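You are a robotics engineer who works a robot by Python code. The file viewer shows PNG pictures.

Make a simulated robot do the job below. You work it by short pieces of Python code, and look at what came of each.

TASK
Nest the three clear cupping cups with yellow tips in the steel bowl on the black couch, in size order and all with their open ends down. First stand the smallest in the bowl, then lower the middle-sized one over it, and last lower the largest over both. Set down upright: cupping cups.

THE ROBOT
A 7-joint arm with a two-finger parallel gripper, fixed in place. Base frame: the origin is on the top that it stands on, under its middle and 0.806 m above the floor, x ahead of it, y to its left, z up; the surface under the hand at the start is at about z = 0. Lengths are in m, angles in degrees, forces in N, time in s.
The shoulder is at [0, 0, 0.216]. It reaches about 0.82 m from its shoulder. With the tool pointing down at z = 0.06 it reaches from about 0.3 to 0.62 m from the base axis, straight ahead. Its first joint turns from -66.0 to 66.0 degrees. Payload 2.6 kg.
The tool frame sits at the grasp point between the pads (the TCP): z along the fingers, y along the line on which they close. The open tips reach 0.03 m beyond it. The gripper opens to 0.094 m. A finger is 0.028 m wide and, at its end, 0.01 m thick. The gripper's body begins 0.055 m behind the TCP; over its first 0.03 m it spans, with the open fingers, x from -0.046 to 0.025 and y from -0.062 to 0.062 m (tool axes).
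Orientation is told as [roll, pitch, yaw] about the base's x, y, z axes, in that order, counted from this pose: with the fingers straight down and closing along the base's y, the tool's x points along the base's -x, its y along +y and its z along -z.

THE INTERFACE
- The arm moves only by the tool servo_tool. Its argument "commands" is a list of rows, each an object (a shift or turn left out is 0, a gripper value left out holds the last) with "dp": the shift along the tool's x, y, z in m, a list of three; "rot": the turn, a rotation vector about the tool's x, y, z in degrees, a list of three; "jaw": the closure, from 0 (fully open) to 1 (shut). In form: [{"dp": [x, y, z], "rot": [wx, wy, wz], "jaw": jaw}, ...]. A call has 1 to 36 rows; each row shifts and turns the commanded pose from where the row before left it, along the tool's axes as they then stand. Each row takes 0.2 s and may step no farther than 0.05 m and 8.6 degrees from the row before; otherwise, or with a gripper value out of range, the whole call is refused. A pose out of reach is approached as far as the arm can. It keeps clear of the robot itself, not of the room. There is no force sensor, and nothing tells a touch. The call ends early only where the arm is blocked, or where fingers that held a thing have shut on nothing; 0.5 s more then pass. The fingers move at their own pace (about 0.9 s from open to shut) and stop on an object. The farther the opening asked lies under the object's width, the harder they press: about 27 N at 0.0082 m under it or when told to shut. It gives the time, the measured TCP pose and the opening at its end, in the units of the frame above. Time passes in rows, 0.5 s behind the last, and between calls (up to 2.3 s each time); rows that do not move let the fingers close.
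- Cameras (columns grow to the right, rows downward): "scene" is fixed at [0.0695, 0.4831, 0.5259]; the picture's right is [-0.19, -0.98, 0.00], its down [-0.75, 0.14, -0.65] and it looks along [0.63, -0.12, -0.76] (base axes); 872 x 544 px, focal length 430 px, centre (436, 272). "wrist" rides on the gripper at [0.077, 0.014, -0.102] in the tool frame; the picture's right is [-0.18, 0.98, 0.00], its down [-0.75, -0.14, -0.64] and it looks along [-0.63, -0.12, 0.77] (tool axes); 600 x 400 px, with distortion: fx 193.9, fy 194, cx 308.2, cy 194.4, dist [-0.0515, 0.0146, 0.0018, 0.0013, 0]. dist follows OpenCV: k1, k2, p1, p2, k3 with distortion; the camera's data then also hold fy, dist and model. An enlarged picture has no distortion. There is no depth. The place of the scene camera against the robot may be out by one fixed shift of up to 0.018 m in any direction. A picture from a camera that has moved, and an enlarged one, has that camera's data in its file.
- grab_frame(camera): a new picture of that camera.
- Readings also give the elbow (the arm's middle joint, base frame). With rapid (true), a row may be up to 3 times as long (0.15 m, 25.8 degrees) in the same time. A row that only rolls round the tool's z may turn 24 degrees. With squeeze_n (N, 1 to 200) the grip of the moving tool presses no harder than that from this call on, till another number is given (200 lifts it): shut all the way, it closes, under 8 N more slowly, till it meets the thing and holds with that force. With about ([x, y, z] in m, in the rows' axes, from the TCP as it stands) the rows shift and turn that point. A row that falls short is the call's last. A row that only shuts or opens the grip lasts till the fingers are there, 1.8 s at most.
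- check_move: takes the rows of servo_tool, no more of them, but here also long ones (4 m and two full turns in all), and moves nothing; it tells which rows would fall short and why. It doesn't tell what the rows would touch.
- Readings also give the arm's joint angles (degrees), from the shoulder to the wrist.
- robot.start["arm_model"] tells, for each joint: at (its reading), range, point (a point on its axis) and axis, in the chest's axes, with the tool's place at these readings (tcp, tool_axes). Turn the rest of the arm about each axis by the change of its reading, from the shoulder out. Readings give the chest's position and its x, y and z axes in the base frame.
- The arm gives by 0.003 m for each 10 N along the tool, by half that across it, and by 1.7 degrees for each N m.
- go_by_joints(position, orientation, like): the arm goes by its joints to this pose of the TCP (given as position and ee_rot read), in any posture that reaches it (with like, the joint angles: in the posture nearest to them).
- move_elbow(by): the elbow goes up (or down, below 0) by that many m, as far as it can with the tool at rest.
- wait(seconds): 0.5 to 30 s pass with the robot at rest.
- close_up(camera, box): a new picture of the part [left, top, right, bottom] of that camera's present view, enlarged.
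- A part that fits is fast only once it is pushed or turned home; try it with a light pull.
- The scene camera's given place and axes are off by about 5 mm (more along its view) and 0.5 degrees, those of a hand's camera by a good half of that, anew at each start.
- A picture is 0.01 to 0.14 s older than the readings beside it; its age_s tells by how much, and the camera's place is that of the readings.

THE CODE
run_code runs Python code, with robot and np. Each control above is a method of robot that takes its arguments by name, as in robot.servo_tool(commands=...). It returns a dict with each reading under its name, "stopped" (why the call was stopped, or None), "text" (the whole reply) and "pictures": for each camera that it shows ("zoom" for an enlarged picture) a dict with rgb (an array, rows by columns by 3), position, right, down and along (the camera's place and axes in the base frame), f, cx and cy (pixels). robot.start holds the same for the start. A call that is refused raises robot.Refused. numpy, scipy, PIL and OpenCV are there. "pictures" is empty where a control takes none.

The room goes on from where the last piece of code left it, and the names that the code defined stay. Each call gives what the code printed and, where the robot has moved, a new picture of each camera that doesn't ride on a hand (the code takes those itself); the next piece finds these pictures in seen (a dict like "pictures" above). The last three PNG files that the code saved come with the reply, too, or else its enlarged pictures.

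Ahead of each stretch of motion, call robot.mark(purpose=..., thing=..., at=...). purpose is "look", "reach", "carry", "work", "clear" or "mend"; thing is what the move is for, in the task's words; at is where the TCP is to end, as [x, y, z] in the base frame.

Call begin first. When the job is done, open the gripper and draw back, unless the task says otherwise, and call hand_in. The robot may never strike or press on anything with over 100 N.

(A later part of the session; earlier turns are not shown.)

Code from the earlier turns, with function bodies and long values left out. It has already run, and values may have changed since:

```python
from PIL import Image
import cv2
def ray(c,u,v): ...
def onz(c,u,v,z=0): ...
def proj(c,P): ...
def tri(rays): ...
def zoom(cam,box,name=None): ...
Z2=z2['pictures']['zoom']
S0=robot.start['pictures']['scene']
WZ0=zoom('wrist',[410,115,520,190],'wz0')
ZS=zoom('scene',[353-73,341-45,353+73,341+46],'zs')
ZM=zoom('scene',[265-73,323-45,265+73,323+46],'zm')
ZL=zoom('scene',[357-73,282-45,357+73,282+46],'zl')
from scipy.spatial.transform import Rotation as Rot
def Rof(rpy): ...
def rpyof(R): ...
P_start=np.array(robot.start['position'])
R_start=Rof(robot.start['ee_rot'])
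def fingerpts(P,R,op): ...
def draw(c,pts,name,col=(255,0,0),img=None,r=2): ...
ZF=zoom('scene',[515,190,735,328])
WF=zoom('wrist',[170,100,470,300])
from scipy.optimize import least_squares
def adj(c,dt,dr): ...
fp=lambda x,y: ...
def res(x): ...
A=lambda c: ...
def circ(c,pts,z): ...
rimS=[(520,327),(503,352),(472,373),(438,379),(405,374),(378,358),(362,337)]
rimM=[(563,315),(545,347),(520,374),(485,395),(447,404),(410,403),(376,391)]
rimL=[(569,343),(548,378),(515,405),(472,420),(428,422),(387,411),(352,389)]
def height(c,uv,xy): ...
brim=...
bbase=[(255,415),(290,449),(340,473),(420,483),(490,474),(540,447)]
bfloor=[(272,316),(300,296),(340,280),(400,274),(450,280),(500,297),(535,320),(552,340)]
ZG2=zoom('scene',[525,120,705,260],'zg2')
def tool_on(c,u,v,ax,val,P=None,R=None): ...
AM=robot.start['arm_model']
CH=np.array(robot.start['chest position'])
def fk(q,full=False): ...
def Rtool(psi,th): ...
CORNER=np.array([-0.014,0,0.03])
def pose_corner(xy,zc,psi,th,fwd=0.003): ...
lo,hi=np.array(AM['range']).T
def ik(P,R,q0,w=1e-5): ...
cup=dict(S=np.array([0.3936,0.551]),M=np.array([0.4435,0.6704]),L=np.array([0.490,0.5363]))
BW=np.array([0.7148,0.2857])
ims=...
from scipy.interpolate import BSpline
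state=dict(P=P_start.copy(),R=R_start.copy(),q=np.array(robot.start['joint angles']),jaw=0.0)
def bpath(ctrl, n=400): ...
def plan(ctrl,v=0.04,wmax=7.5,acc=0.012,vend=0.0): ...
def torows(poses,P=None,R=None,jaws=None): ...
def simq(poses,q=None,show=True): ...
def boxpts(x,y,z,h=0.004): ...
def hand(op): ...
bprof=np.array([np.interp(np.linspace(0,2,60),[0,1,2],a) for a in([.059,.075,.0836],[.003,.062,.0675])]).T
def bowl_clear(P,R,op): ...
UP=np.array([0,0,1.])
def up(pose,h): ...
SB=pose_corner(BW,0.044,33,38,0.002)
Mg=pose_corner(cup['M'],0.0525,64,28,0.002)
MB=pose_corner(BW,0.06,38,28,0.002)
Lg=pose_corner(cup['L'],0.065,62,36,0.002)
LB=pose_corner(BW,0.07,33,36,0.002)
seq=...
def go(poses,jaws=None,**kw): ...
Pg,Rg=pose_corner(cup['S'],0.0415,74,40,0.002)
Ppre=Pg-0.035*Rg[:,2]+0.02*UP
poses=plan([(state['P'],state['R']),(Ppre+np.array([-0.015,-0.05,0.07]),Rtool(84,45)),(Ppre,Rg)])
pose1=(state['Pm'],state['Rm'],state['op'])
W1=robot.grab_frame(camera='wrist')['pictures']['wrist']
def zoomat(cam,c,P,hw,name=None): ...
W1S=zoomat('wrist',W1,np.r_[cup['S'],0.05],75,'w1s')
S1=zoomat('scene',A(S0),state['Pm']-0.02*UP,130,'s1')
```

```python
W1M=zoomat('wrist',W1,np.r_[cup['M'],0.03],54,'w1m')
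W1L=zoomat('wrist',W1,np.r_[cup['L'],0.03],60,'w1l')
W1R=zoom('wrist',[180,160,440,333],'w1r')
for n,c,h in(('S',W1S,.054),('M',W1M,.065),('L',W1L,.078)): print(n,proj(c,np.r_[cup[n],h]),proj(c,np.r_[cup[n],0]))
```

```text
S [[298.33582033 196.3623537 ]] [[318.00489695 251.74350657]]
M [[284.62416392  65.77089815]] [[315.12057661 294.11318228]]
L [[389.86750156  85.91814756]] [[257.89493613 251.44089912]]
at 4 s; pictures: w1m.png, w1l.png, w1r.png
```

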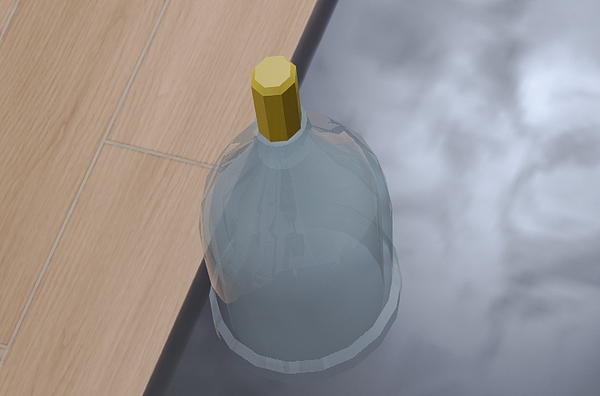

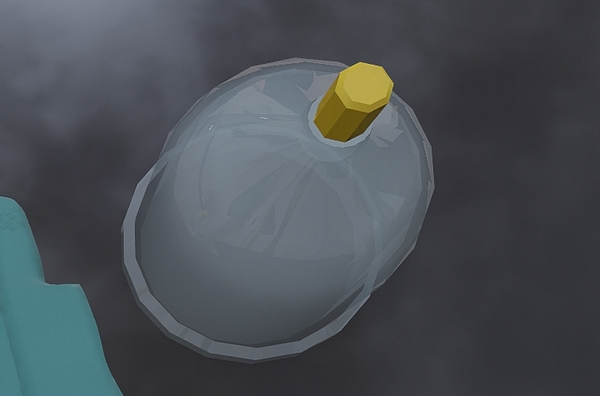

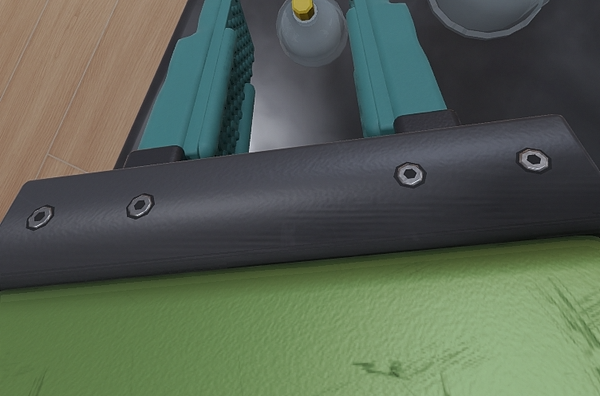

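```python
POSES=[(P_start,R_start,0.0942),pose1]
PAR=dict(sc=(np.zeros(6),[.011]*3+[.007]*3),wr=(np.zeros(6),[.003]*3+[.005]*3),zt=([0.],[.003]),
 S=([.3936,.551,.054,.0196],[.02]*4),M=([.4435,.6704,.065,.0254],[.02]*4),L=([.49,.5363,.078,.0307],[.02]*4),
 screw=([.0245,.0389,.0217,-.0615],[.001,.003,.003,.003]),fing=([.014,.03,0.0],[.0005,.0005,.001]),
 bowl=([.7148,.2857,.0675,.0836,.0618,.0588,.003],[.02]*6+[.003]))
OBS=[]
def ob(cam,pi,c,f,uv,sig=1.5): OBS.append(('pt',cam,pi,c,f,np.array(uv,float),sig))
def oc(cam,pi,c,f,pts,sig=0.0005): OBS.append(('ci',cam,pi,c,f,pts,sig))
def tp(p,i,v):
    P,R,_=POSES[i];e=p['p%d'%i];return P+e[:3]+Rot.from_rotvec(e[3:]).as_matrix()@R@np.array(v)
def camof(p,cam,i,c):
    if cam=='s': return adj(c,p['sc'][:3],p['sc'][3:])
    P,R,_=POSES[i];d=adj(c,R@p['wr'][:3],R@p['wr'][3:]);e=p.get('p%d'%i,np.zeros(6))
    return adj(d,e[:3]+np.cross(e[3:],d['position']-P),e[3:])
tip=lambda n:(lambda p:np.r_[p[n][:2],p[n][2]+p['zt'][0]])
rim=lambda n:(lambda p:(p[n][:2],p['zt'][0],p[n][3]))
scr=lambda i,s,k:(lambda p:tp(p,i,[p['screw'][0],s*p['screw'][k],p['screw'][3]]))
fin=lambda i,sx,sy:(lambda p:tp(p,i,[sx*p['fing'][0],sy*(POSES[i][2]/2+p['fing'][2]),p['fing'][1]]))
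for n,c,pts,t in(('S',ZS,rimS,(407.7,177)),('M',ZM,rimM,(371,153)),('L',ZL,rimL,(405.3,124))):
    ob('s',0,c,tip(n),t);oc('s',0,c,rim(n),pts,0.0008)
ob('w',0,WZ0,tip('S'),(166,206.5));ob('w',0,WZ0,tip('M'),(482,286))
ob('w',1,W1S,tip('S'),(290,193));ob('w',1,W1M,tip('M'),(273,72.5));ob('w',1,W1L,tip('L'),(365.5,84))
oc('w',1,W1S,rim('S'),[(245,235),(250,268),(272,295),(310,307),(345,297),(366,270)],0.0008)
oc('w',1,W1L,rim('L'),[(122,265),(138,305),(165,336),(205,356),(252,363),(300,355),(340,333)],0.0008)
ob('s',0,ZF,fin(0,-1,-1),(539,316),3);ob('s',0,ZF,fin(0,1,-1),(605,415),3);ob('s',0,ZF,fin(0,1,1),(165,488),3)
ob('s',1,S1,fin(1,1,1),(363,200),2);ob('s',1,S1,fin(1,-1,1),(416,238),2)
ob('w',1,W1S,fin(1,1,-1),(172,164),2);ob('w',1,W1S,fin(1,1,1),(369,128),2);ob('w',1,W1S,fin(1,-1,-1),(204,270),4)
ob('w',0,WF,fin(0,1,-1),(156,120),2);ob('w',0,WF,fin(0,-1,-1),(179,172),2);ob('w',0,WF,fin(0,1,1),(397,78),2)
for s,k,uv in((1,1,(410,455)),(1,2,(515,440)),(-1,2,(765,405))): ob('s',0,ZG2,scr(0,s,k),uv)
for s,k,uv in((1,1,(532.5,45)),(1,2,(525,83.5)),(-1,2,(505.5,185)),(-1,1,(497,230))): ob('s',1,S1,scr(1,s,k),uv,1)
for s,k,uv in((1,1,(534,159)),(1,2,(410,174)),(-1,2,(140,205)),(-1,1,(40,216))): ob('w',1,W1R,scr(1,s,k),uv,1)
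oc('s',0,Z2,lambda p:(p['bowl'][:2],p['bowl'][2]+p['zt'][0],p['bowl'][3]),brim,0.001)
oc('s',0,Z2,lambda p:(p['bowl'][:2],p['zt'][0],p['bowl'][4]),bbase,0.001)
oc('s',0,Z2,lambda p:(p['bowl'][:2],p['bowl'][6]+p['zt'][0],p['bowl'][5]),bfloor,0.001)
def bundle(show=True):
    for i in range(len(POSES)): PAR.setdefault('p%d'%i,(np.zeros(6),[.0006]*3+[.0017]*3))
    keys=list(PAR);x0=np.concatenate([PAR[k][0] for k in keys]);sg=np.concatenate([PAR[k][1] for k in keys]);ix=np.cumsum([0]+[len(PAR[k][0]) for k in keys])
    un=lambda x:{k:x[ix[j]:ix[j+1]] for j,k in enumerate(keys)}
    def rs(y,lst=False):
        p=un(x0+y*sg);r=[]
        for t,cam,i,c,f,uv,sig in OBS:
            cc=camof(p,cam,i,c)
            if t=='pt': r.append((proj(cc,f(p))[0]-uv)/sig)
            else:
                xy,z,rad=f(p);r.append(np.array([np.linalg.norm(onz(cc,u,v,z)[:2]-xy)-rad for u,v in uv])/sig)
        return r if lst else np.concatenate(r+[y])
    s=least_squares(rs,np.zeros(len(x0)));p=un(x0+s.x*sg);sd=un(np.sqrt(np.diag(np.linalg.inv(s.jac.T@s.jac)))*sg)
    if show:
        for k in keys: print(k,p[k].round(4),'+-',sd[k].round(4)[:4])
        print([round(float(np.abs(a).max()),1) for a in rs(s.x,True)])
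    return p
np.set_printoptions(suppress=True,linewidth=160)
p=bundle()
c=camof(p,'s',1,S1)
for uv in [(718,248),(692,257),(719,215)]: print(tool_on(c,*uv,0,-0.046,pose1[0],pose1[1]),tool_on(c,*uv,1,-0.015,pose1[0],pose1[1]))
```

```text
sc [0.0007 0.0116 0.0023 0.0037 0.0051 0.0033] +- [0.0012 0.0013 0.0013 0.0021]
wr [ 0.001  -0.0006 -0.002  -0.0028 -0.0013 -0.    ] +- [0.0005 0.0002 0.0007 0.0015]
zt [0.0005] +- [0.0013]
S [0.3919 0.5528 0.0526 0.0205] +- [0.0006 0.0008 0.0009 0.0003]
M [0.4419 0.6721 0.0638 0.0263] +- [0.0008 0.0011 0.0009 0.0006]
L [0.489  0.5385 0.0759 0.0322] +- [0.001  0.0008 0.001  0.0006]
screw [ 0.0243  0.039   0.0214 -0.0636] +- [0.0004 0.0002 0.0002 0.0007]
fing [0.0136 0.0302 0.0007] +- [0.0002 0.0005 0.0002]
bowl [0.7098 0.2877 0.0671 0.083  0.0616 0.0587 0.0024] +- [0.0027 0.0014 0.0014 0.0005]
p0 [-0.0004  0.0001 -0.0003 -0.0003  0.0005  0.0005] +- [0.0005 0.0006 0.0005 0.0015]
p1 [ 0.0004 -0.0001  0.0003 -0.0004 -0.0001  0.0001] +- [0.0005 0.0006 0.0005 0.0016]
[0.6, 0.6, 0.5, 0.6, 0.8, 1.2, 0.6, 0.5, 0.4, 0.6, 0.1, 2.3, 0.7, 0.3, 0.1, 1.0, 0.3, 0.4, 1.3, 0.3, 0.7, 0.8, 0.8, 1.1, 0.1, 0.2, 0.1, 0.4, 0.4, 0.2, 0.3, 0.5, 0.4, 0.4, 0.2, 0.7, 0.6, 0.4]
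[-0.046  -0.0137 -0.0927] [-0.0446 -0.015  -0.0939]
[-0.046  -0.013  -0.0815] [-0.0439 -0.015  -0.0834]
[-0.046   0.0004 -0.092 ] [-0.0305 -0.015  -0.1052]
at 4 s; pictures: none, as the robot has not moved
```

```python
state['P']=state['P']+np.array([-0.0008,-0.0003,-0.0008])
Pg,Rg=pose_corner(p['S'][:2],0.0412,74,40,0.002)
poses=plan([(state['P'],state['R']),(Pg+0.018*UP-0.008*Rg[:,2],Rg),(Pg,Rg)],v=0.02,acc=0.007)
r=go(poses,jaws=[0.72]*len(poses))
def snap(name=None):
    POSES.append((state['Pm'],state['Rm'],state['op']))
    Wc=robot.grab_frame(camera='wrist')['pictures']['wrist']
    if name: Image.fromarray(Wc['rgb']).save(name+'.png')
    return len(POSES)-1,Wc
i2,W2=snap()
W2S=zoomat('wrist',W2,tip('S')(p),60,'w2s')
S2=zoomat('scene',A(S0),tip('S')(p),73,'s2')
print(proj(camof(p,'w',i2,W2S),[tip('S')(p),state['Pm']+state['Rm']@np.array([0,0,0.02])]), state['Rm'].T@(tip('S')(p)-state['Pm']))
```

```text
time_s: 6.3
position: [0.3867, 0.5427, 0.0705]
ee_rot: [-0.2, 50.0, -105.9]
opening: 0.0263
joint angles: [-42.8, 54.5, 9.9, 75.5, 65.8, 17.0, 83.2]
elbow: [0.1932, 0.1853, 0.376]
joints allow a turn about the tool's z of: [100.0, -360.0]
chest position: [0.0003, -0.0004, 0.2162]
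chest axes: [[1.0, 0.0, 0.0], [0.0, 1.0, 0.0], [0.0, 0.0, 1.0]]
stopped None err [-0.0019  0.0015 -0.0007] [0.04 0.12 0.25]
[[307.17459525 196.43593483]
 [285.74253933 164.66444359]] [-0.00622836  0.00229846  0.01971038]
at 6 s; pictures: scene, w2s.png, s2.png
```

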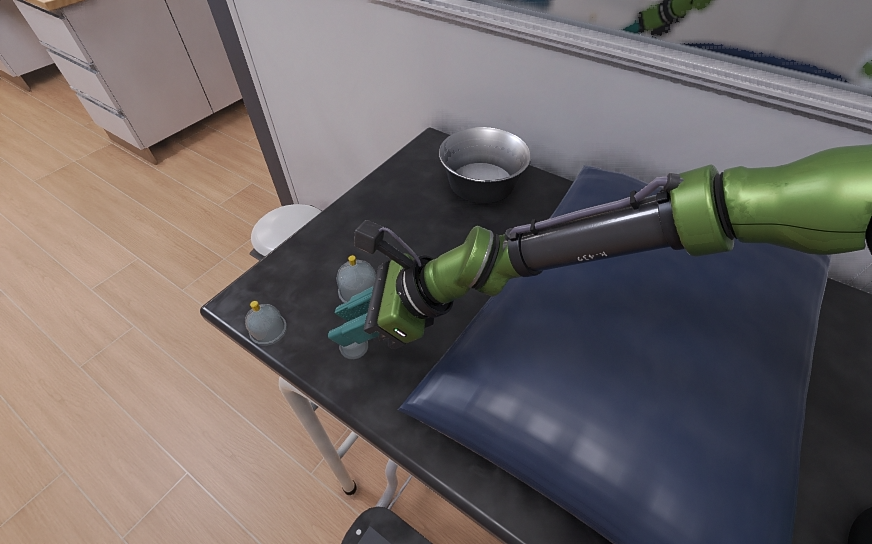

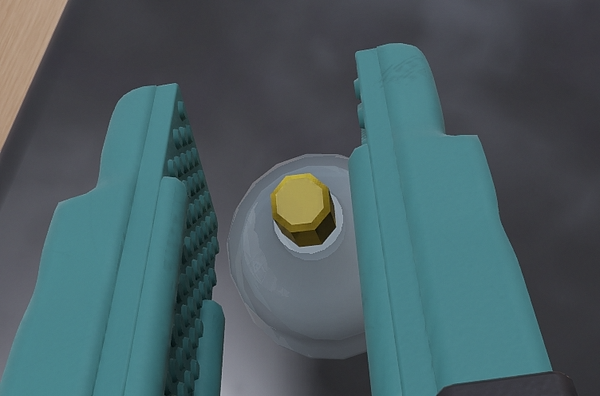

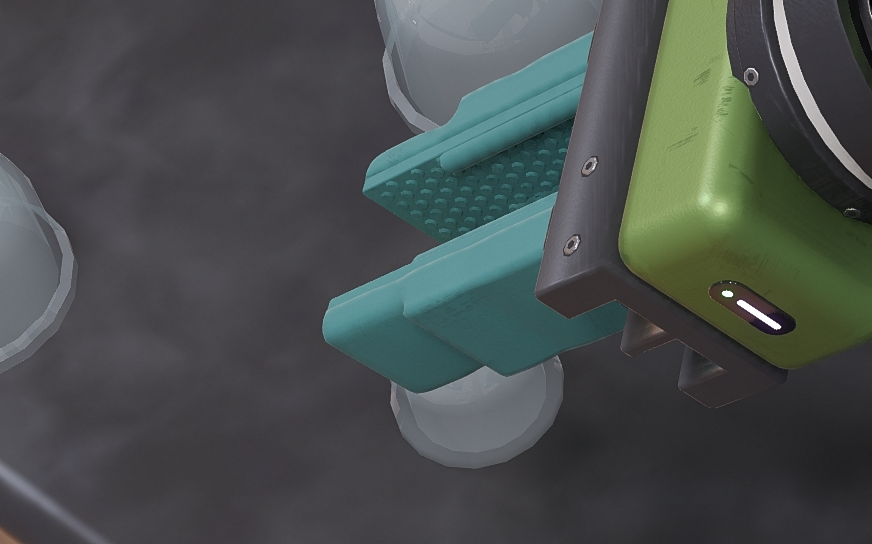

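```python
ob('w',i2,W2S,tip('S'),(300.3,201))
ob('w',i2,W2S,fin(i2,1,-1),(178,83),2.5);ob('w',i2,W2S,fin(i2,1,1),(355,51),2.5)
ob('s',i2,S2,fin(i2,1,1),(362,192),2);ob('s',i2,S2,scr(i2,-1,1),(571.5,244),1.5);ob('s',i2,S2,scr(i2,-1,2),(589.5,166),1.5)
p=bundle()
def intool(p,i,X):
    P,R,_=POSES[i];e=p['p%d'%i];return (Rot.from_rotvec(e[3:]).as_matrix()@R).T@(X-P-e[:3])
t=intool(p,i2,tip('S')(p));print('tip in tool',t,'corner',tp(p,i2,CORNER))
P1=state['P']+state['R'][:,1]*t[1]
r=go([(P1,Rg),(P1,Rg)],jaws=[None,1.0],squeeze_n=12)
i3,W3=snap()
W3S=zoomat('wrist',W3,tip('S')(p),60,'w3s')
S3=zoomat('scene',A(S0),tip('S')(p),73,'s3')
```

```text
sc [-0.0007  0.0136  0.0031  0.0018  0.004   0.0015] +- [0.0011 0.0012 0.0011 0.002 ]
wr [ 0.0016 -0.0005 -0.0023 -0.0038 -0.0009  0.0011] +- [0.0005 0.0002 0.0006 0.0014]
zt [0.0007] +- [0.0011]
S [0.3915 0.5531 0.0525 0.0204] +- [0.0005 0.0006 0.0009 0.0003]
M [0.4421 0.6729 0.0637 0.0266] +- [0.0007 0.0009 0.0009 0.0006]
L [0.4891 0.539  0.076  0.0323] +- [0.0009 0.0007 0.001  0.0006]
screw [ 0.0244  0.0394  0.0216 -0.0636] +- [0.0003 0.0002 0.0001 0.0006]
fing [0.0134 0.0303 0.0009] +- [0.0002 0.0005 0.0002]
bowl [0.7106 0.2869 0.0673 0.0834 0.0618 0.0589 0.0026] +- [0.0026 0.0013 0.0014 0.0005]
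p0 [-0.0006  0.0001 -0.0004 -0.0002  0.0005  0.    ] +- [0.0005 0.0006 0.0005 0.0015]
p1 [ 0.0002  0.0003  0.0003 -0.0022  0.0013  0.0004] +- [0.0004 0.0004 0.0005 0.0015]
p2 [ 0.0004 -0.0004  0.0001  0.002  -0.0007  0.0007] +- [0.0004 0.0004 0.0005 0.0016]
[1.1, 0.7, 0.3, 0.7, 0.8, 1.3, 0.5, 0.3, 1.5, 0.4, 0.2, 2.4, 0.8, 0.2, 0.8, 1.7, 0.7, 0.4, 0.7, 1.6, 1.1, 1.8, 1.2, 2.1, 0.1, 0.2, 0.2, 0.6, 0.6, 0.5, 0.7, 0.5, 0.3, 0.0, 0.6, 0.9, 0.6, 0.3, 2.2, 3.3, 3.0, 0.5, 1.1, 1.3]
tip in tool [-0.00595972  0.00132993  0.02008577] corner [0.39088887 0.55579824 0.04062289]
time_s: 8.0
position: [0.3879, 0.5402, 0.072]
ee_rot: [-0.1, 50.0, -105.9]
opening: 0.0086
joint angles: [-42.9, 54.4, 9.6, 75.3, 65.5, 17.3, 83.5]
elbow: [0.1979, 0.1833, 0.3733]
joints allow a turn about the tool's z of: [100.0, -360.0]
chest position: [0.0003, -0.0004, 0.2162]
chest axes: [[1.0, 0.0, 0.0], [0.0, 1.0, 0.0], [0.0, 0.0, 1.0]]
stopped None err [-0.002  -0.0007  0.0008] [0.02 0.06 0.18]
at 8 s; pictures: scene, w3s.png, s3.png
```

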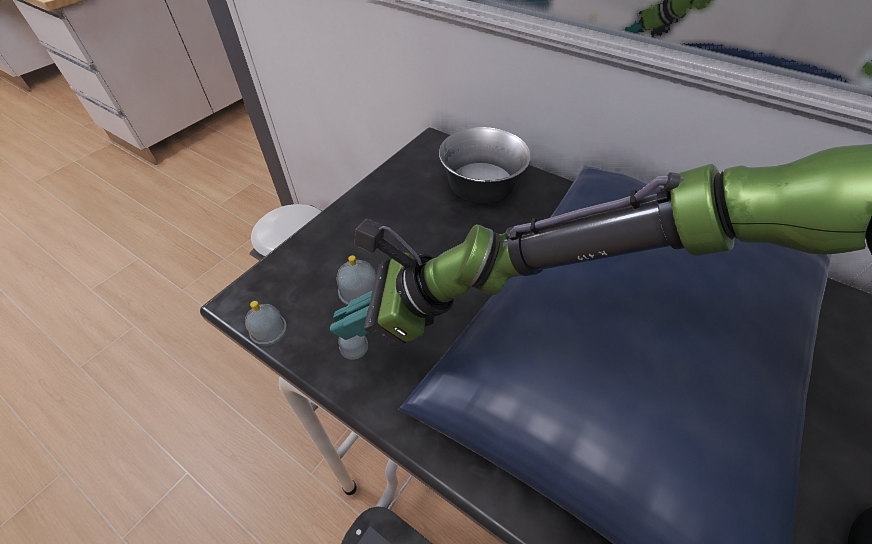

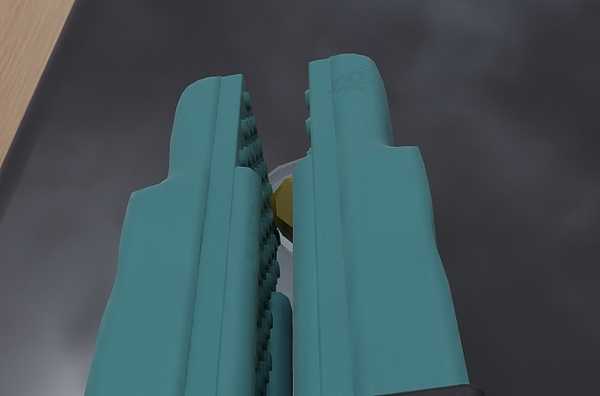

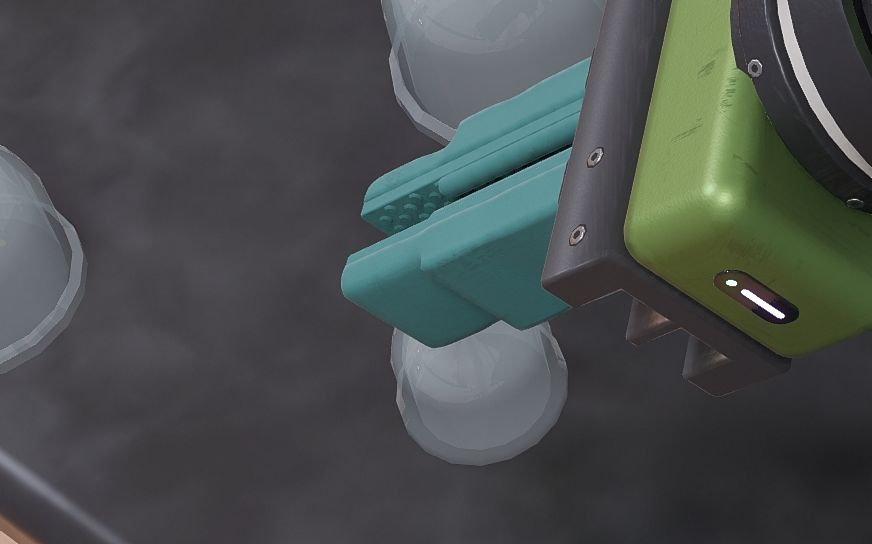

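```python
BW=p['bowl'][:2].copy()
state['P']=state['P']+np.array([-0.001,0.0002,0.0])
Pgrasp=state['P'].copy();print(Pgrasp)
baseS=Rg.T@(np.r_[p['S'][:2],p['zt'][0]]-Pgrasp);baseS[1]=0;print(baseS)
def place_pose(base,xy,z,psi,th):
    R=Rtool(psi,th);return np.r_[xy,z]-R@base,R
Pb,Rb=place_pose(baseS,BW,0.0033,33,40)
ctrl=[(Pgrasp,Rg),(Pgrasp+0.11*UP,Rg),(0.8*Pgrasp+0.2*Pb+0.115*UP,Rtool(68,40)),(0.2*Pgrasp+0.8*Pb+0.11*UP,Rtool(43,40)),(Pb+0.105*UP,Rb),(Pb+0.065*UP,Rb)]
poses=plan(ctrl,v=0.035,acc=0.009)
simq(poses)
print(robot.check_move(commands=torows(poses+[(Pb,Rb)]))['text'])
```

```text
[0.38886136 0.5410813  0.07120825]
[-0.04613557  0.          0.05471547]
[0.389 0.541 0.078] [-43.  54.   9.  75.  64.  17.  86.] 0.0
[0.389 0.541 0.093] [-43.  52.   9.  75.  59.  18.  91.] 0.0
[0.391 0.54  0.116] [-43.  50.   9.  75.  51.  20.  98.] 0.0
[0.395 0.536 0.148] [-43.  47.   8.  74.  42.  23. 107.] 0.0
[0.408 0.525 0.177] [-42.  44.   8.  73.  36.  26. 113.] 0.0
[0.433 0.504 0.185] [-39.  43.   8.  73.  34.  27. 114.] 0.0
[0.459 0.482 0.186] [-36.  44.   7.  72.  34.  28. 114.] 0.0
[0.486 0.46  0.186] [-34.  44.   7.  71.  33.  28. 115.] 0.0
[0.512 0.438 0.185] [-31.  45.   7.  70.  32.  28. 117.] 0.0
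[0.539 0.416 0.185] [-29.  46.   7.  68.  29.  28. 120.] 0.0
[0.565 0.394 0.185] [-27.  48.   6.  65.  27.  28. 123.] 0.0
[0.591 0.372 0.184] [-24.  50.   6.  61.  24.  29. 127.] 0.0
[0.618 0.349 0.183] [-23.  52.   6.  57.  20.  31. 131.] 0.0
[0.644 0.328 0.182] [-21.  55.   5.  51.  15.  32. 136.] 0.0
[0.667 0.309 0.181] [-19.  58.   5.  45.  11.  35. 140.] 0.0
[0.685 0.293 0.176] [-18.  62.   5.  39.   7.  36. 144.] 0.0
[0.696 0.284 0.164] [-18.  65.   5.  36.   6.  36. 145.] 0.0
[0.699 0.281 0.151] [-18.  66.   5.  36.   6.  35. 146.] 0.0
[0.7   0.28  0.142] [-18.  67.   5.  36.   7.  34. 146.] 0.0
[0.7   0.28  0.139] [-18.  67.   5.  36.   7.  34. 145.] 0.0
every row is in reach
at 8 s; pictures: scene
```

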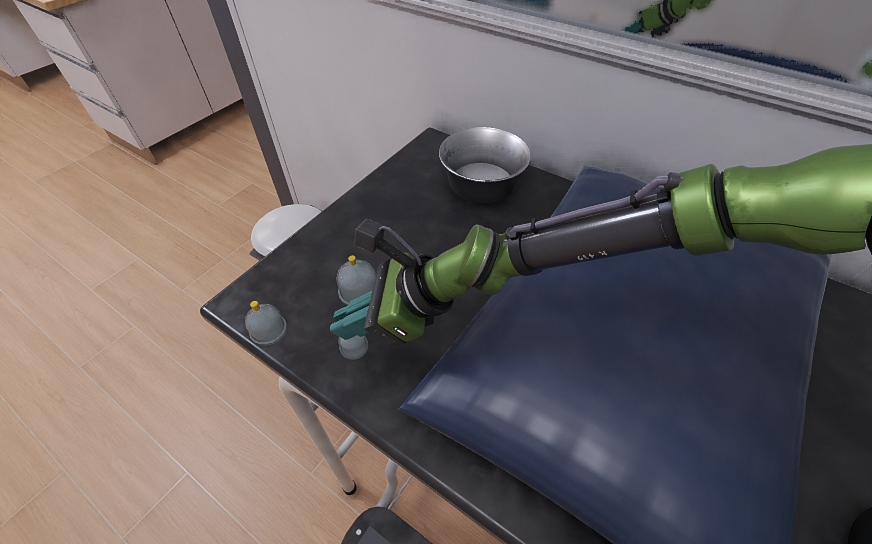

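```python
robot.mark(purpose='carry',thing='smallest cupping cup',at=[float(a) for a in Pb])
r=go(poses)
i4,W4=snap('w4')
W4B=zoomat('wrist',W4,np.r_[BW,0.05],165,'w4b')
SC=camof(p,'s',0,S0)
S4=zoomat('scene',SC,np.r_[BW,0.09],90,'s4')
```

```text
time_s: 12.3
position: [0.701, 0.2814, 0.1375]
ee_rot: [-0.2, 49.9, -146.9]
opening: 0.0086
joint angles: [-27.0, 69.4, -27.4, 35.1, 45.4, 40.7, 130.0]
elbow: [0.2716, 0.125, 0.3013]
joints allow a turn about the tool's z of: [40.0, -330.0]
chest position: [0.0003, -0.0004, 0.2162]
chest axes: [[1.0, 0.0, 0.0], [0.0, 1.0, 0.0], [0.0, 0.0, 1.0]]
stopped None err [ 0.0007  0.0011 -0.0013] [0.05 0.15 0.25]
at 12 s; pictures: scene, w4.png, w4b.png, s4.png
```

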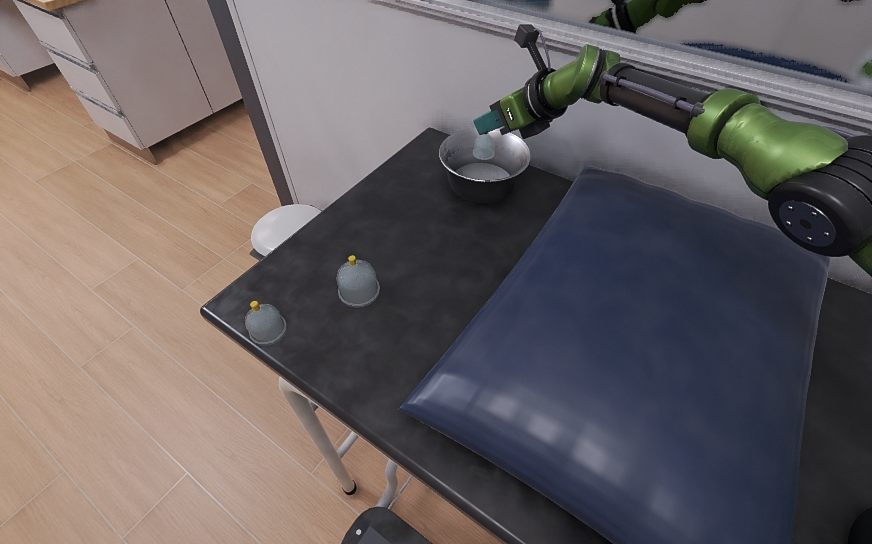

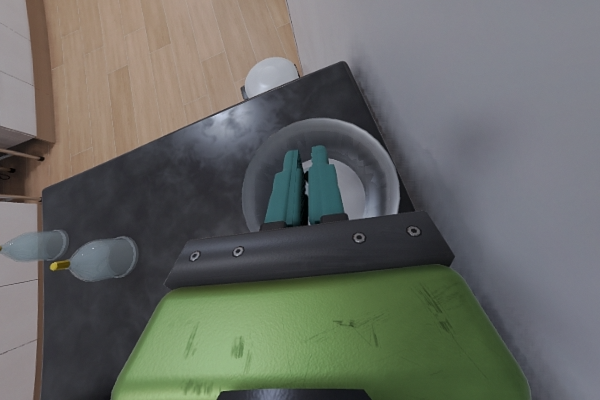

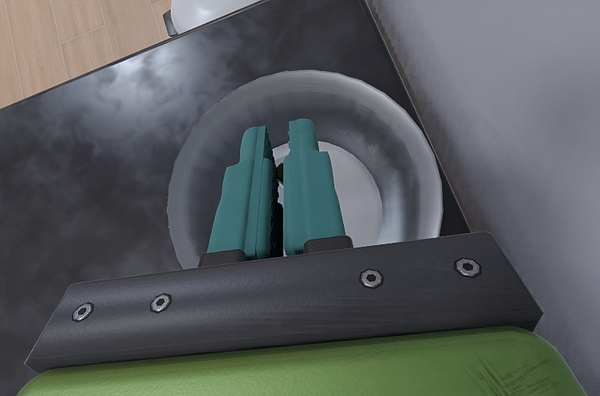

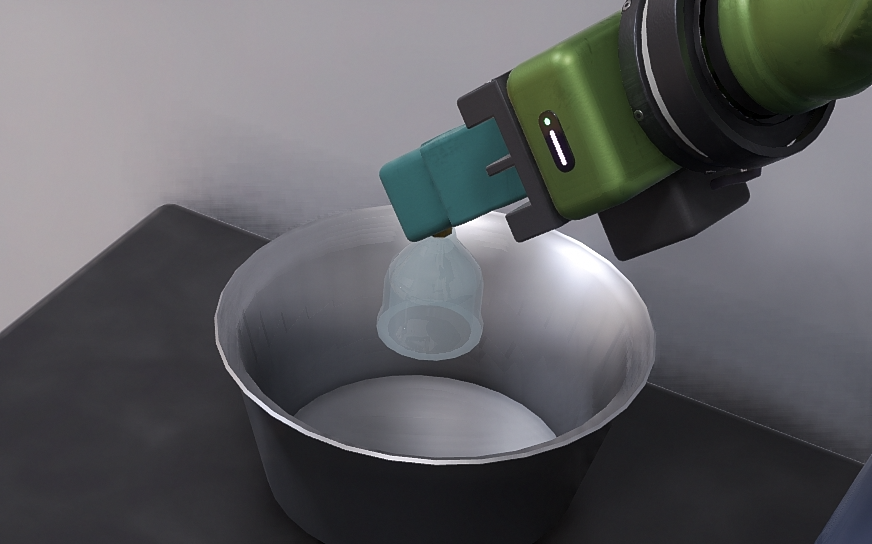

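```python
W4C=zoom('wrist',[235,110,409,226],'w4c')
S4C=zoomat('scene',SC,np.r_[BW,0.1],45,None)
def ring(C,rad,R=None,n=40):
    a=np.linspace(0,2*np.pi,n,endpoint=False);X=np.c_[np.cos(a),np.sin(a),0*a]*rad
    return C+(X if R is None else X@R.T)
Pm,Rm=state['P'],state['R']
b=Pm+Rm@baseS
pts=np.vstack([ring(b,0.0204,n=20),ring(b+0.0407*UP,0.005,n=8),fingerpts(Pm,Rm,0.0086+0.002)])
draw(camof(p,'s',0,S4C),pts,'s4c')
c=camof(p,'s',0,S4)
for uv in [(620,261),(700,236),(598,214)]: print(tool_on(c,*uv,1,-0.015,Pm,Rm))
```

```text
[-0.0447 -0.015  -0.0599]
[-0.0457 -0.015  -0.0952]
[-0.028  -0.015  -0.0589]
at 12 s; pictures: w4c.png, s4c.png
```

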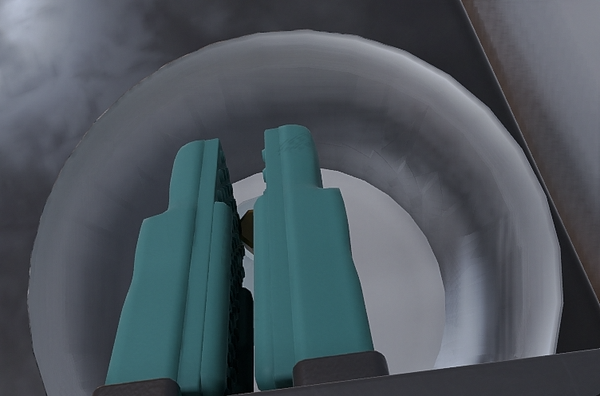

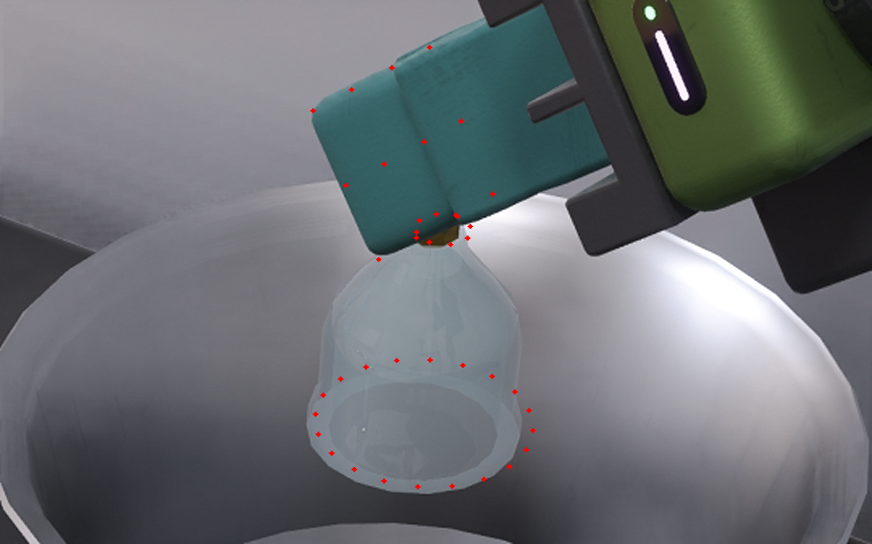

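```python
# use the mean of commanded and read position for this pose
POSES4=POSES[i4]
frim=lambda p:(p['bowl'][:2],p['bowl'][2]+p['zt'][0],p['bowl'][3])
ffl=lambda p:(p['bowl'][:2],p['bowl'][6]+p['zt'][0],p['bowl'][5])
oc('w',i4,W4C,frim,[(28,300),(42,215),(100,118),(165,64),(260,33),(305,30),(400,48),(478,97),(542,188),(563,290),(557,345)],0.001)
oc('w',i4,W4C,ffl,[(235,183),(260,173),(325,169),(370,184),(410,216),(436,260),(445,305),(437,358)],0.0007)
ob('s',i4,S4,lambda p:tp(p,i4,[-0.0245,-0.0467,-0.0565]),(518,242),3)
p=bundle()
def hand(op):
    d=dict(rail=boxpts((-.025,.025),(-.047,.047),(-.106,-.055)),box=boxpts((-.046,-.025),(-.018,.018),(-.1,-.059)),ring=boxpts((-.047,.047),(-.047,.047),(-.15,-.115),.008))
    d['fing']=np.vstack([boxpts((-.014,.014),(s*op/2,s*(op/2+.011)),(0,.03)) for s in(1,-1)]+[boxpts((-.015,.015),(s*op/2,s*(op/2+.016)),(-.055,0)) for s in(1,-1)])
    return d
BW0=BW.copy();BW=p['bowl'][:2].copy()
print(bowl_clear(Pb,Rb,0.03))
c=camof(p,'w',i4,W4C)
draw(c,np.vstack([ring(np.r_[BW,frim(p)[1]],frim(p)[2]),ring(np.r_[BW,ffl(p)[1]],ffl(p)[2])]),'w4c',r=1.2);
```

```text
sc [-0.0002  0.0135  0.0032  0.0025  0.005   0.0004] +- [0.0009 0.001  0.0011 0.0016]
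wr [ 0.0015 -0.0004 -0.0024 -0.0039 -0.0006  0.0015] +- [0.0005 0.0002 0.0006 0.0014]
zt [0.0008] +- [0.001]
S [0.3915 0.5529 0.0524 0.0204] +- [0.0005 0.0006 0.0009 0.0003]
M [0.4421 0.6726 0.0637 0.0265] +- [0.0007 0.0008 0.0009 0.0006]
L [0.4889 0.5387 0.076  0.0323] +- [0.0009 0.0006 0.001  0.0006]
screw [ 0.0244  0.0394  0.0216 -0.0636] +- [0.0003 0.0002 0.0001 0.0006]
fing [0.0134 0.0302 0.0009] +- [0.0002 0.0005 0.0002]
bowl [0.7088 0.287  0.0677 0.0831 0.0612 0.059  0.0027] +- [0.0009 0.0006 0.001  0.0003]
p0 [-0.0007  0.0001 -0.0005 -0.0002  0.0006 -0.0002] +- [0.0005 0.0005 0.0005 0.0015]
p1 [ 0.0001  0.0002  0.0003 -0.0022  0.0015  0.0002] +- [0.0004 0.0004 0.0004 0.0015]
p2 [ 0.0004 -0.0005  0.0001  0.002  -0.0007  0.0007] +- [0.0004 0.0004 0.0005 0.0016]
p3 [ 0. -0.  0. -0. -0.  0.] +- [0.0006 0.0006 0.0006 0.0017]
p4 [ 0.0002  0.0002  0.0001 -0.0001  0.     -0.0002] +- [0.0006 0.0005 0.0005 0.0016]
[1.1, 0.8, 0.5, 0.7, 0.7, 1.3, 0.5, 0.3, 1.5, 0.5, 0.2, 2.4, 0.8, 0.4, 1.0, 1.7, 0.7, 0.3, 0.7, 1.6, 1.0, 1.8, 1.2, 2.0, 0.2, 0.3, 0.2, 0.5, 0.6, 0.5, 0.7, 0.5, 0.3, 0.1, 0.7, 0.8, 0.8, 0.4, 2.2, 3.3, 3.0, 0.6, 1.1, 1.3, 0.4, 0.2, 0.7]
{'rail': 0.0225, 'box': 0.0092, 'ring': 0.0635, 'fing': 0.0288}
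at 12 s; pictures: w4c.png
```

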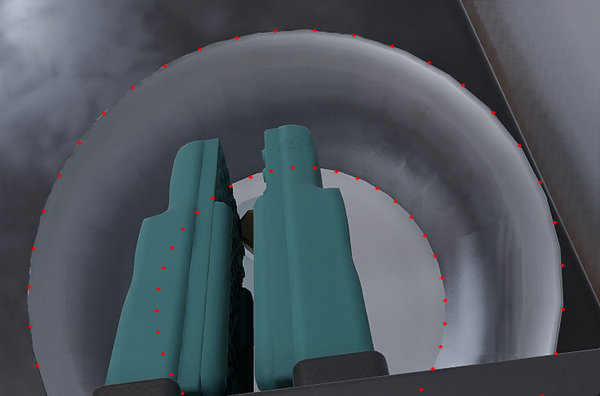

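```python
Pb,Rb=place_pose(baseS,BW,0.0037,33,40)
poses=plan([(state['P'],state['R']),(Pb,Rb)],v=0.018,acc=0.005)
r=go(poses)
i5,W5=snap()
W5S=zoom('wrist',[240,130,375,220],'w5s')
S5=zoomat('scene',SC,np.r_[BW,0.06],73,'s5')
print(state['P'])
```

```text
time_s: 14.3
position: [0.6986, 0.2799, 0.0749]
ee_rot: [0.0, 50.0, -146.7]
opening: 0.0087
joint angles: [-26.0, 73.1, -21.6, 38.5, 50.4, 32.2, 124.3]
elbow: [0.2783, 0.1215, 0.2802]
joints allow a turn about the tool's z of: [50.0, -340.0]
chest position: [0.0003, -0.0004, 0.2162]
chest axes: [[1.0, 0.0, 0.0], [0.0, 1.0, 0.0], [0.0, 0.0, 1.0]]
stopped None err [ 0.0001 -0.0004  0.0007] [ 0.  -0.   0.3]
[0.69853006 0.28033573 0.07421233]
at 14 s; pictures: scene, w5s.png, s5.png
```

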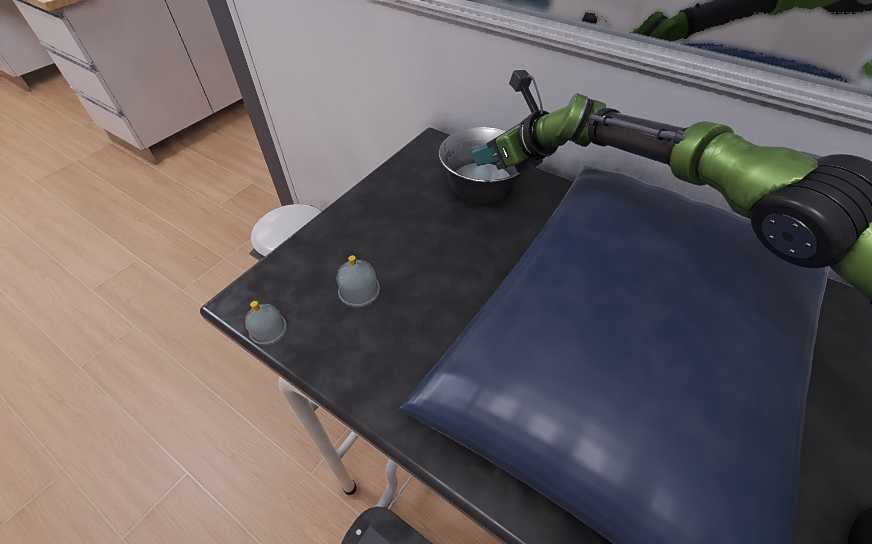

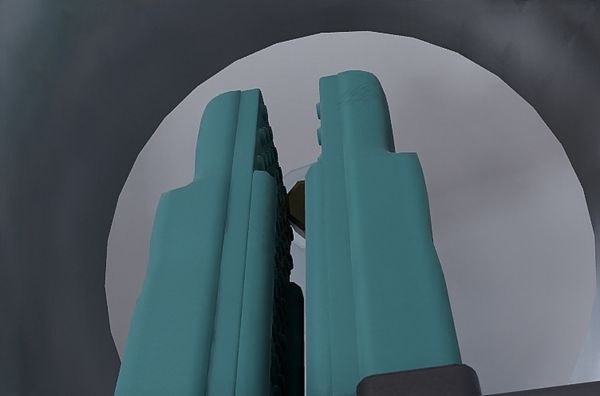

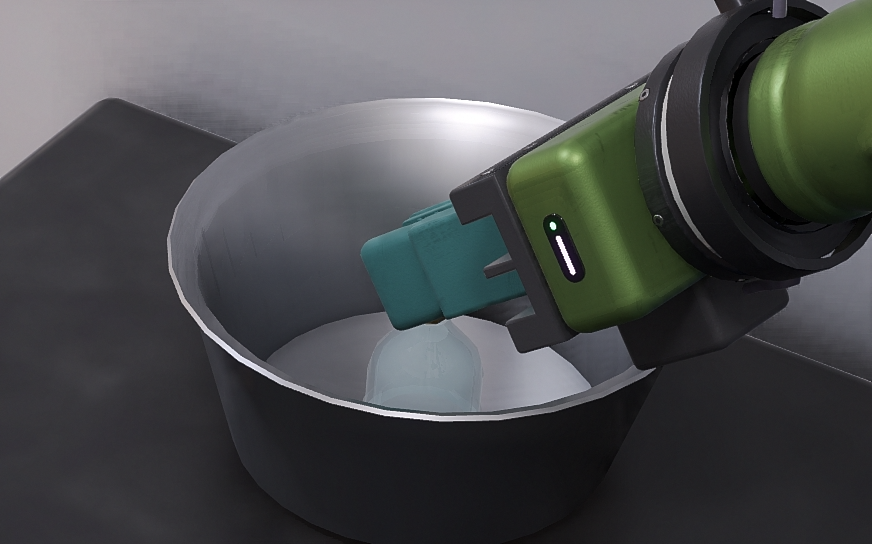

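```python
oc('w',i5,W5S,ffl,[(105,285),(108,240),(119,196),(163,116),(237,58),(282,39),(327,32),(372,31),(417,40),(461,56),(500,80),(535,111),(585,195),(596,240),(596,290)],0.0007)
p=bundle(False);print(p['bowl'],p['zt'],p['p%d'%i5]);print('cup base',tp(p,i5,baseS),'floor',ffl(p)[1])
```

```text
[0.70866798 0.28713331 0.06789345 0.08307443 0.06099467 0.05923994 0.00282612] [0.00092548] [-0.00010823 -0.00009861 -0.00024685 -0.00019227  0.00010246 -0.0000017 ]
cup base [0.70873081 0.28651834 0.00413848] floor 0.0037515963719996445
at 14 s; pictures: none, as the robot has not moved
```

```python
robot.mark(purpose='clear',thing='smallest cupping cup',at=[float(a) for a in Pb+0.07*UP])
r=go([(Pb,Rb)],jaws=[0.68])
i6,W6=snap()
W6S=zoom('wrist',[240,130,375,220],'w6s')
S6=zoomat('scene',SC,np.r_[BW,0.06],73,'s6')
```

```text
time_s: 15.1
position: [0.6988, 0.2807, 0.0737]
ee_rot: [0.0, 50.0, -146.7]
opening: 0.0295
joint angles: [-25.9, 73.2, -21.4, 38.7, 50.5, 31.9, 124.1]
elbow: [0.2783, 0.1215, 0.2802]
joints allow a turn about the tool's z of: [50.0, -340.0]
chest position: [0.0003, -0.0004, 0.2162]
chest axes: [[1.0, 0.0, 0.0], [0.0, 1.0, 0.0], [0.0, 0.0, 1.0]]
stopped None err [ 0.0003  0.0004 -0.0005] [ 0.  -0.   0.3]
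at 15 s; pictures: scene, w6s.png, s6.png
```

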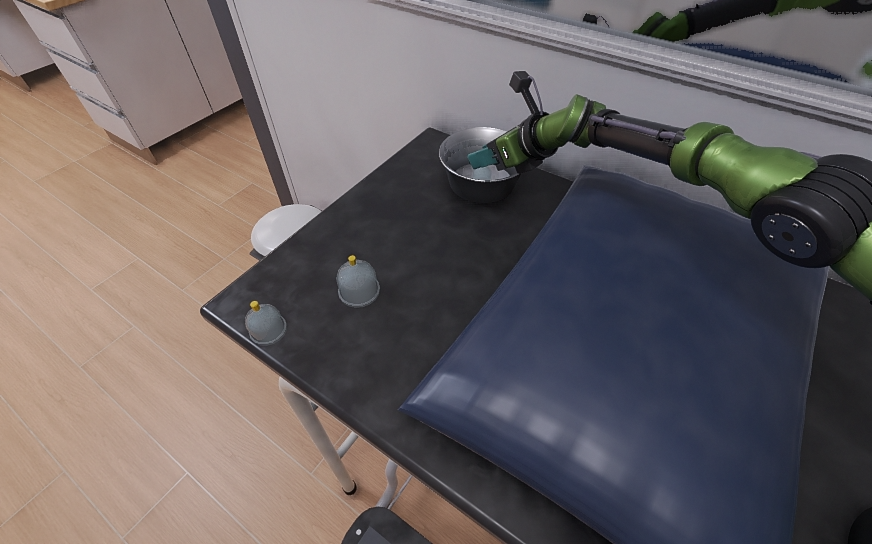

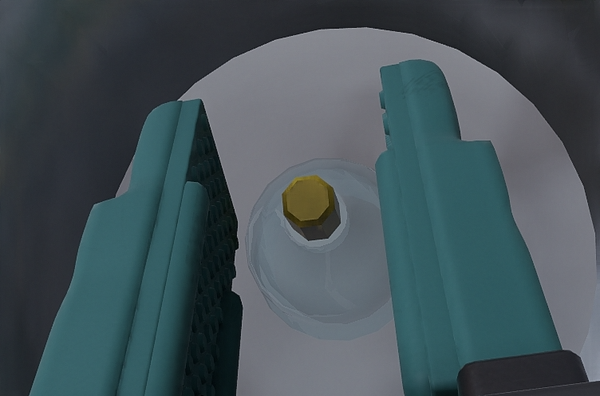

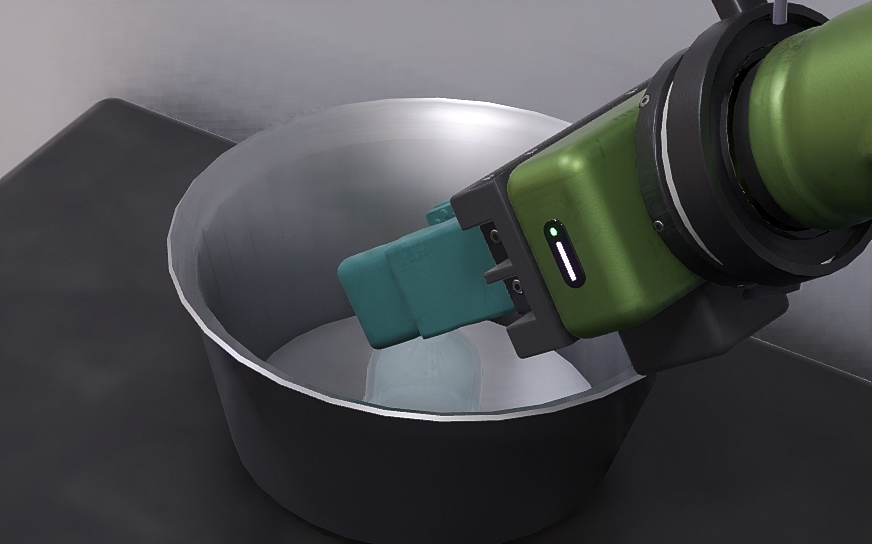

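```python
PAR['SB']=([.7088,.287],[.02,.02])
tipSB=lambda p:np.r_[p['SB'],ffl(p)[1]+p['S'][2]]
ob('w',i6,W6S,tipSB,(308.7,201))
p=bundle(False);print(p['SB'],tipSB(p))
for th in (26,28,30,31,32):
    for psi in (58,61,64):
        P,R=pose_corner(p['M'][:2],0.053,psi,th,0.002)
        print(th,psi,np.linalg.norm(P-0.2*R[:,2]-CH).round(4),end=' | ')
    print([bowl_clear(*pose_corner(p['SB'],0.056+dz,38,th,0.002),0.03)['box'] for dz in (0,0.005,0.009,0.015)])
print(np.linalg.norm(Pb-0.2*Rb[:,2]-CH))
```

```text
[0.70860669 0.28830857] [0.70860669 0.28830857 0.05605882]
26 58 0.6085 | 26 61 0.6092 | 26 64 0.6106 | [0.0065, 0.0086, 0.011, 0.0158]
28 58 0.6121 | 28 61 0.6127 | 28 64 0.6141 | [0.0076, 0.0102, 0.0133, 0.0186]
30 58 0.616 | 30 61 0.6166 | 30 64 0.6179 | [0.0086, 0.0124, 0.0158, 0.0214]
31 58 0.618 | 31 61 0.6186 | 31 64 0.6199 | [0.0095, 0.0136, 0.0172, 0.0229]
32 58 0.6202 | 32 61 0.6208 | 32 64 0.622 | [0.0105, 0.0149, 0.0186, 0.0243]
0.6030806525327072
at 15 s; pictures: none, as the robot has not moved
```

```python
Pg,Rg=pose_corner(p['M'][:2],0.0526,63,28,0.003)
Ppre=Pg-0.02*Rg[:,2]+0.022*UP
P0=state['P']
ctrl=[(P0,Rb),(P0+0.07*UP-0.005*Rb[:,2],Rb),(np.r_[(0.75*P0+0.25*Ppre)[:2]+0.012,0.15],Rtool(41,37)),(np.r_[(0.2*P0+0.8*Ppre)[:2]+0.01,0.145],Rtool(58,31)),(Ppre+0.028*UP-0.004*Rg[:,2],Rg),(Ppre,Rg)]
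poses=plan(ctrl,v=0.04,acc=0.011)
simq(poses)
ck=robot.check_move(commands=torows(poses+[(Pg,Rg)]))['text'];print(ck)
if 'every row is in reach' in ck:
    robot.mark(purpose='reach',thing='middle-sized cupping cup',at=[float(a) for a in Pg])
    r=go(poses)
    i7,W7=snap()
    W7M=zoom('wrist',[240,130,375,220],'w7m')
    S7=zoomat('scene',SC,np.r_[BW,0.05],73,'s7')
    S7M=zoomat('scene',SC,tip('M')(p),73,'s7m')
    print(proj(camof(p,'w',i7,W7M),tip('M')(p)),proj(camof(p,'s',0,S7),tipSB(p)))
```

```text
[0.698 0.28  0.081] [-26.  72. -21.  39.  50.  32. 125.] 0.0
[0.697 0.281 0.099] [-26.  70. -22.  40.  48.  33. 126.] 0.0
[0.691 0.289 0.125] [-27.  67. -22.  41.  45.  35. 128.] 0.0
[0.677 0.315 0.146] [-30.  64. -22.  43.  45.  35. 128.] 0.0
[0.659 0.349 0.149] [-33.  63. -21.  45.  47.  33. 126.] 0.0
[0.638 0.382 0.149] [-37.  62. -21.  48.  51.  31. 124.] 0.0
[0.616 0.414 0.149] [-40.  62. -21.  50.  54.  29. 121.] 0.0
[0.593 0.446 0.148] [-43.  61. -21.  51.  57.  28. 118.] 0.0
[0.57  0.477 0.148] [-46.  61. -20.  52.  61.  26. 116.] 0.0
[0.546 0.508 0.147] [-49.  62. -20.  52.  63.  25. 115.] 0.0
[0.521 0.538 0.146] [-52.  62. -20.  51.  65.  24. 114.] 0.0
[0.496 0.568 0.145] [-55.  63. -20.  49.  66.  23. 113.] 0.0
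[0.473 0.595 0.144] [-57.  65. -20.  48.  67.  22. 113.] 0.0
[0.452 0.615 0.142] [-59.  65. -19.  47.  70.  20. 112.] 0.0
[0.436 0.63  0.135] [-61.  67. -19.  46.  73.  19. 110.] 0.0
[0.428 0.638 0.124] [-61.  68. -19.  45.  76.  18. 107.] 0.0
[0.426 0.641 0.114] [-62.  70. -19.  44.  78.  18. 106.] 0.0
[0.426 0.642 0.11 ] [-62.  70. -19.  44.  79.  18. 105.] 0.0
every row is in reach
time_s: 19.0
position: [0.4264, 0.6426, 0.112]
ee_rot: [-0.4, 61.9, -117.5]
opening: 0.0295
joint angles: [-56.0, 69.3, -3.9, 43.3, 56.3, 12.2, 117.6]
elbow: [0.1695, 0.2484, 0.3005]
joints allow a turn about the tool's z of: [70.0, -360.0]
chest position: [0.0003, -0.0004, 0.2162]
chest axes: [[1.0, 0.0, 0.0], [0.0, 1.0, 0.0], [0.0, 0.0, 1.0]]
stopped None err [0.0001 0.0008 0.0016] [-0.    0.21 -0.15]
[[331.38212197 202.37981595]] [[432.94417454 257.91641451]]
at 19 s; pictures: scene, w7m.png, s7.png, s7m.png
```

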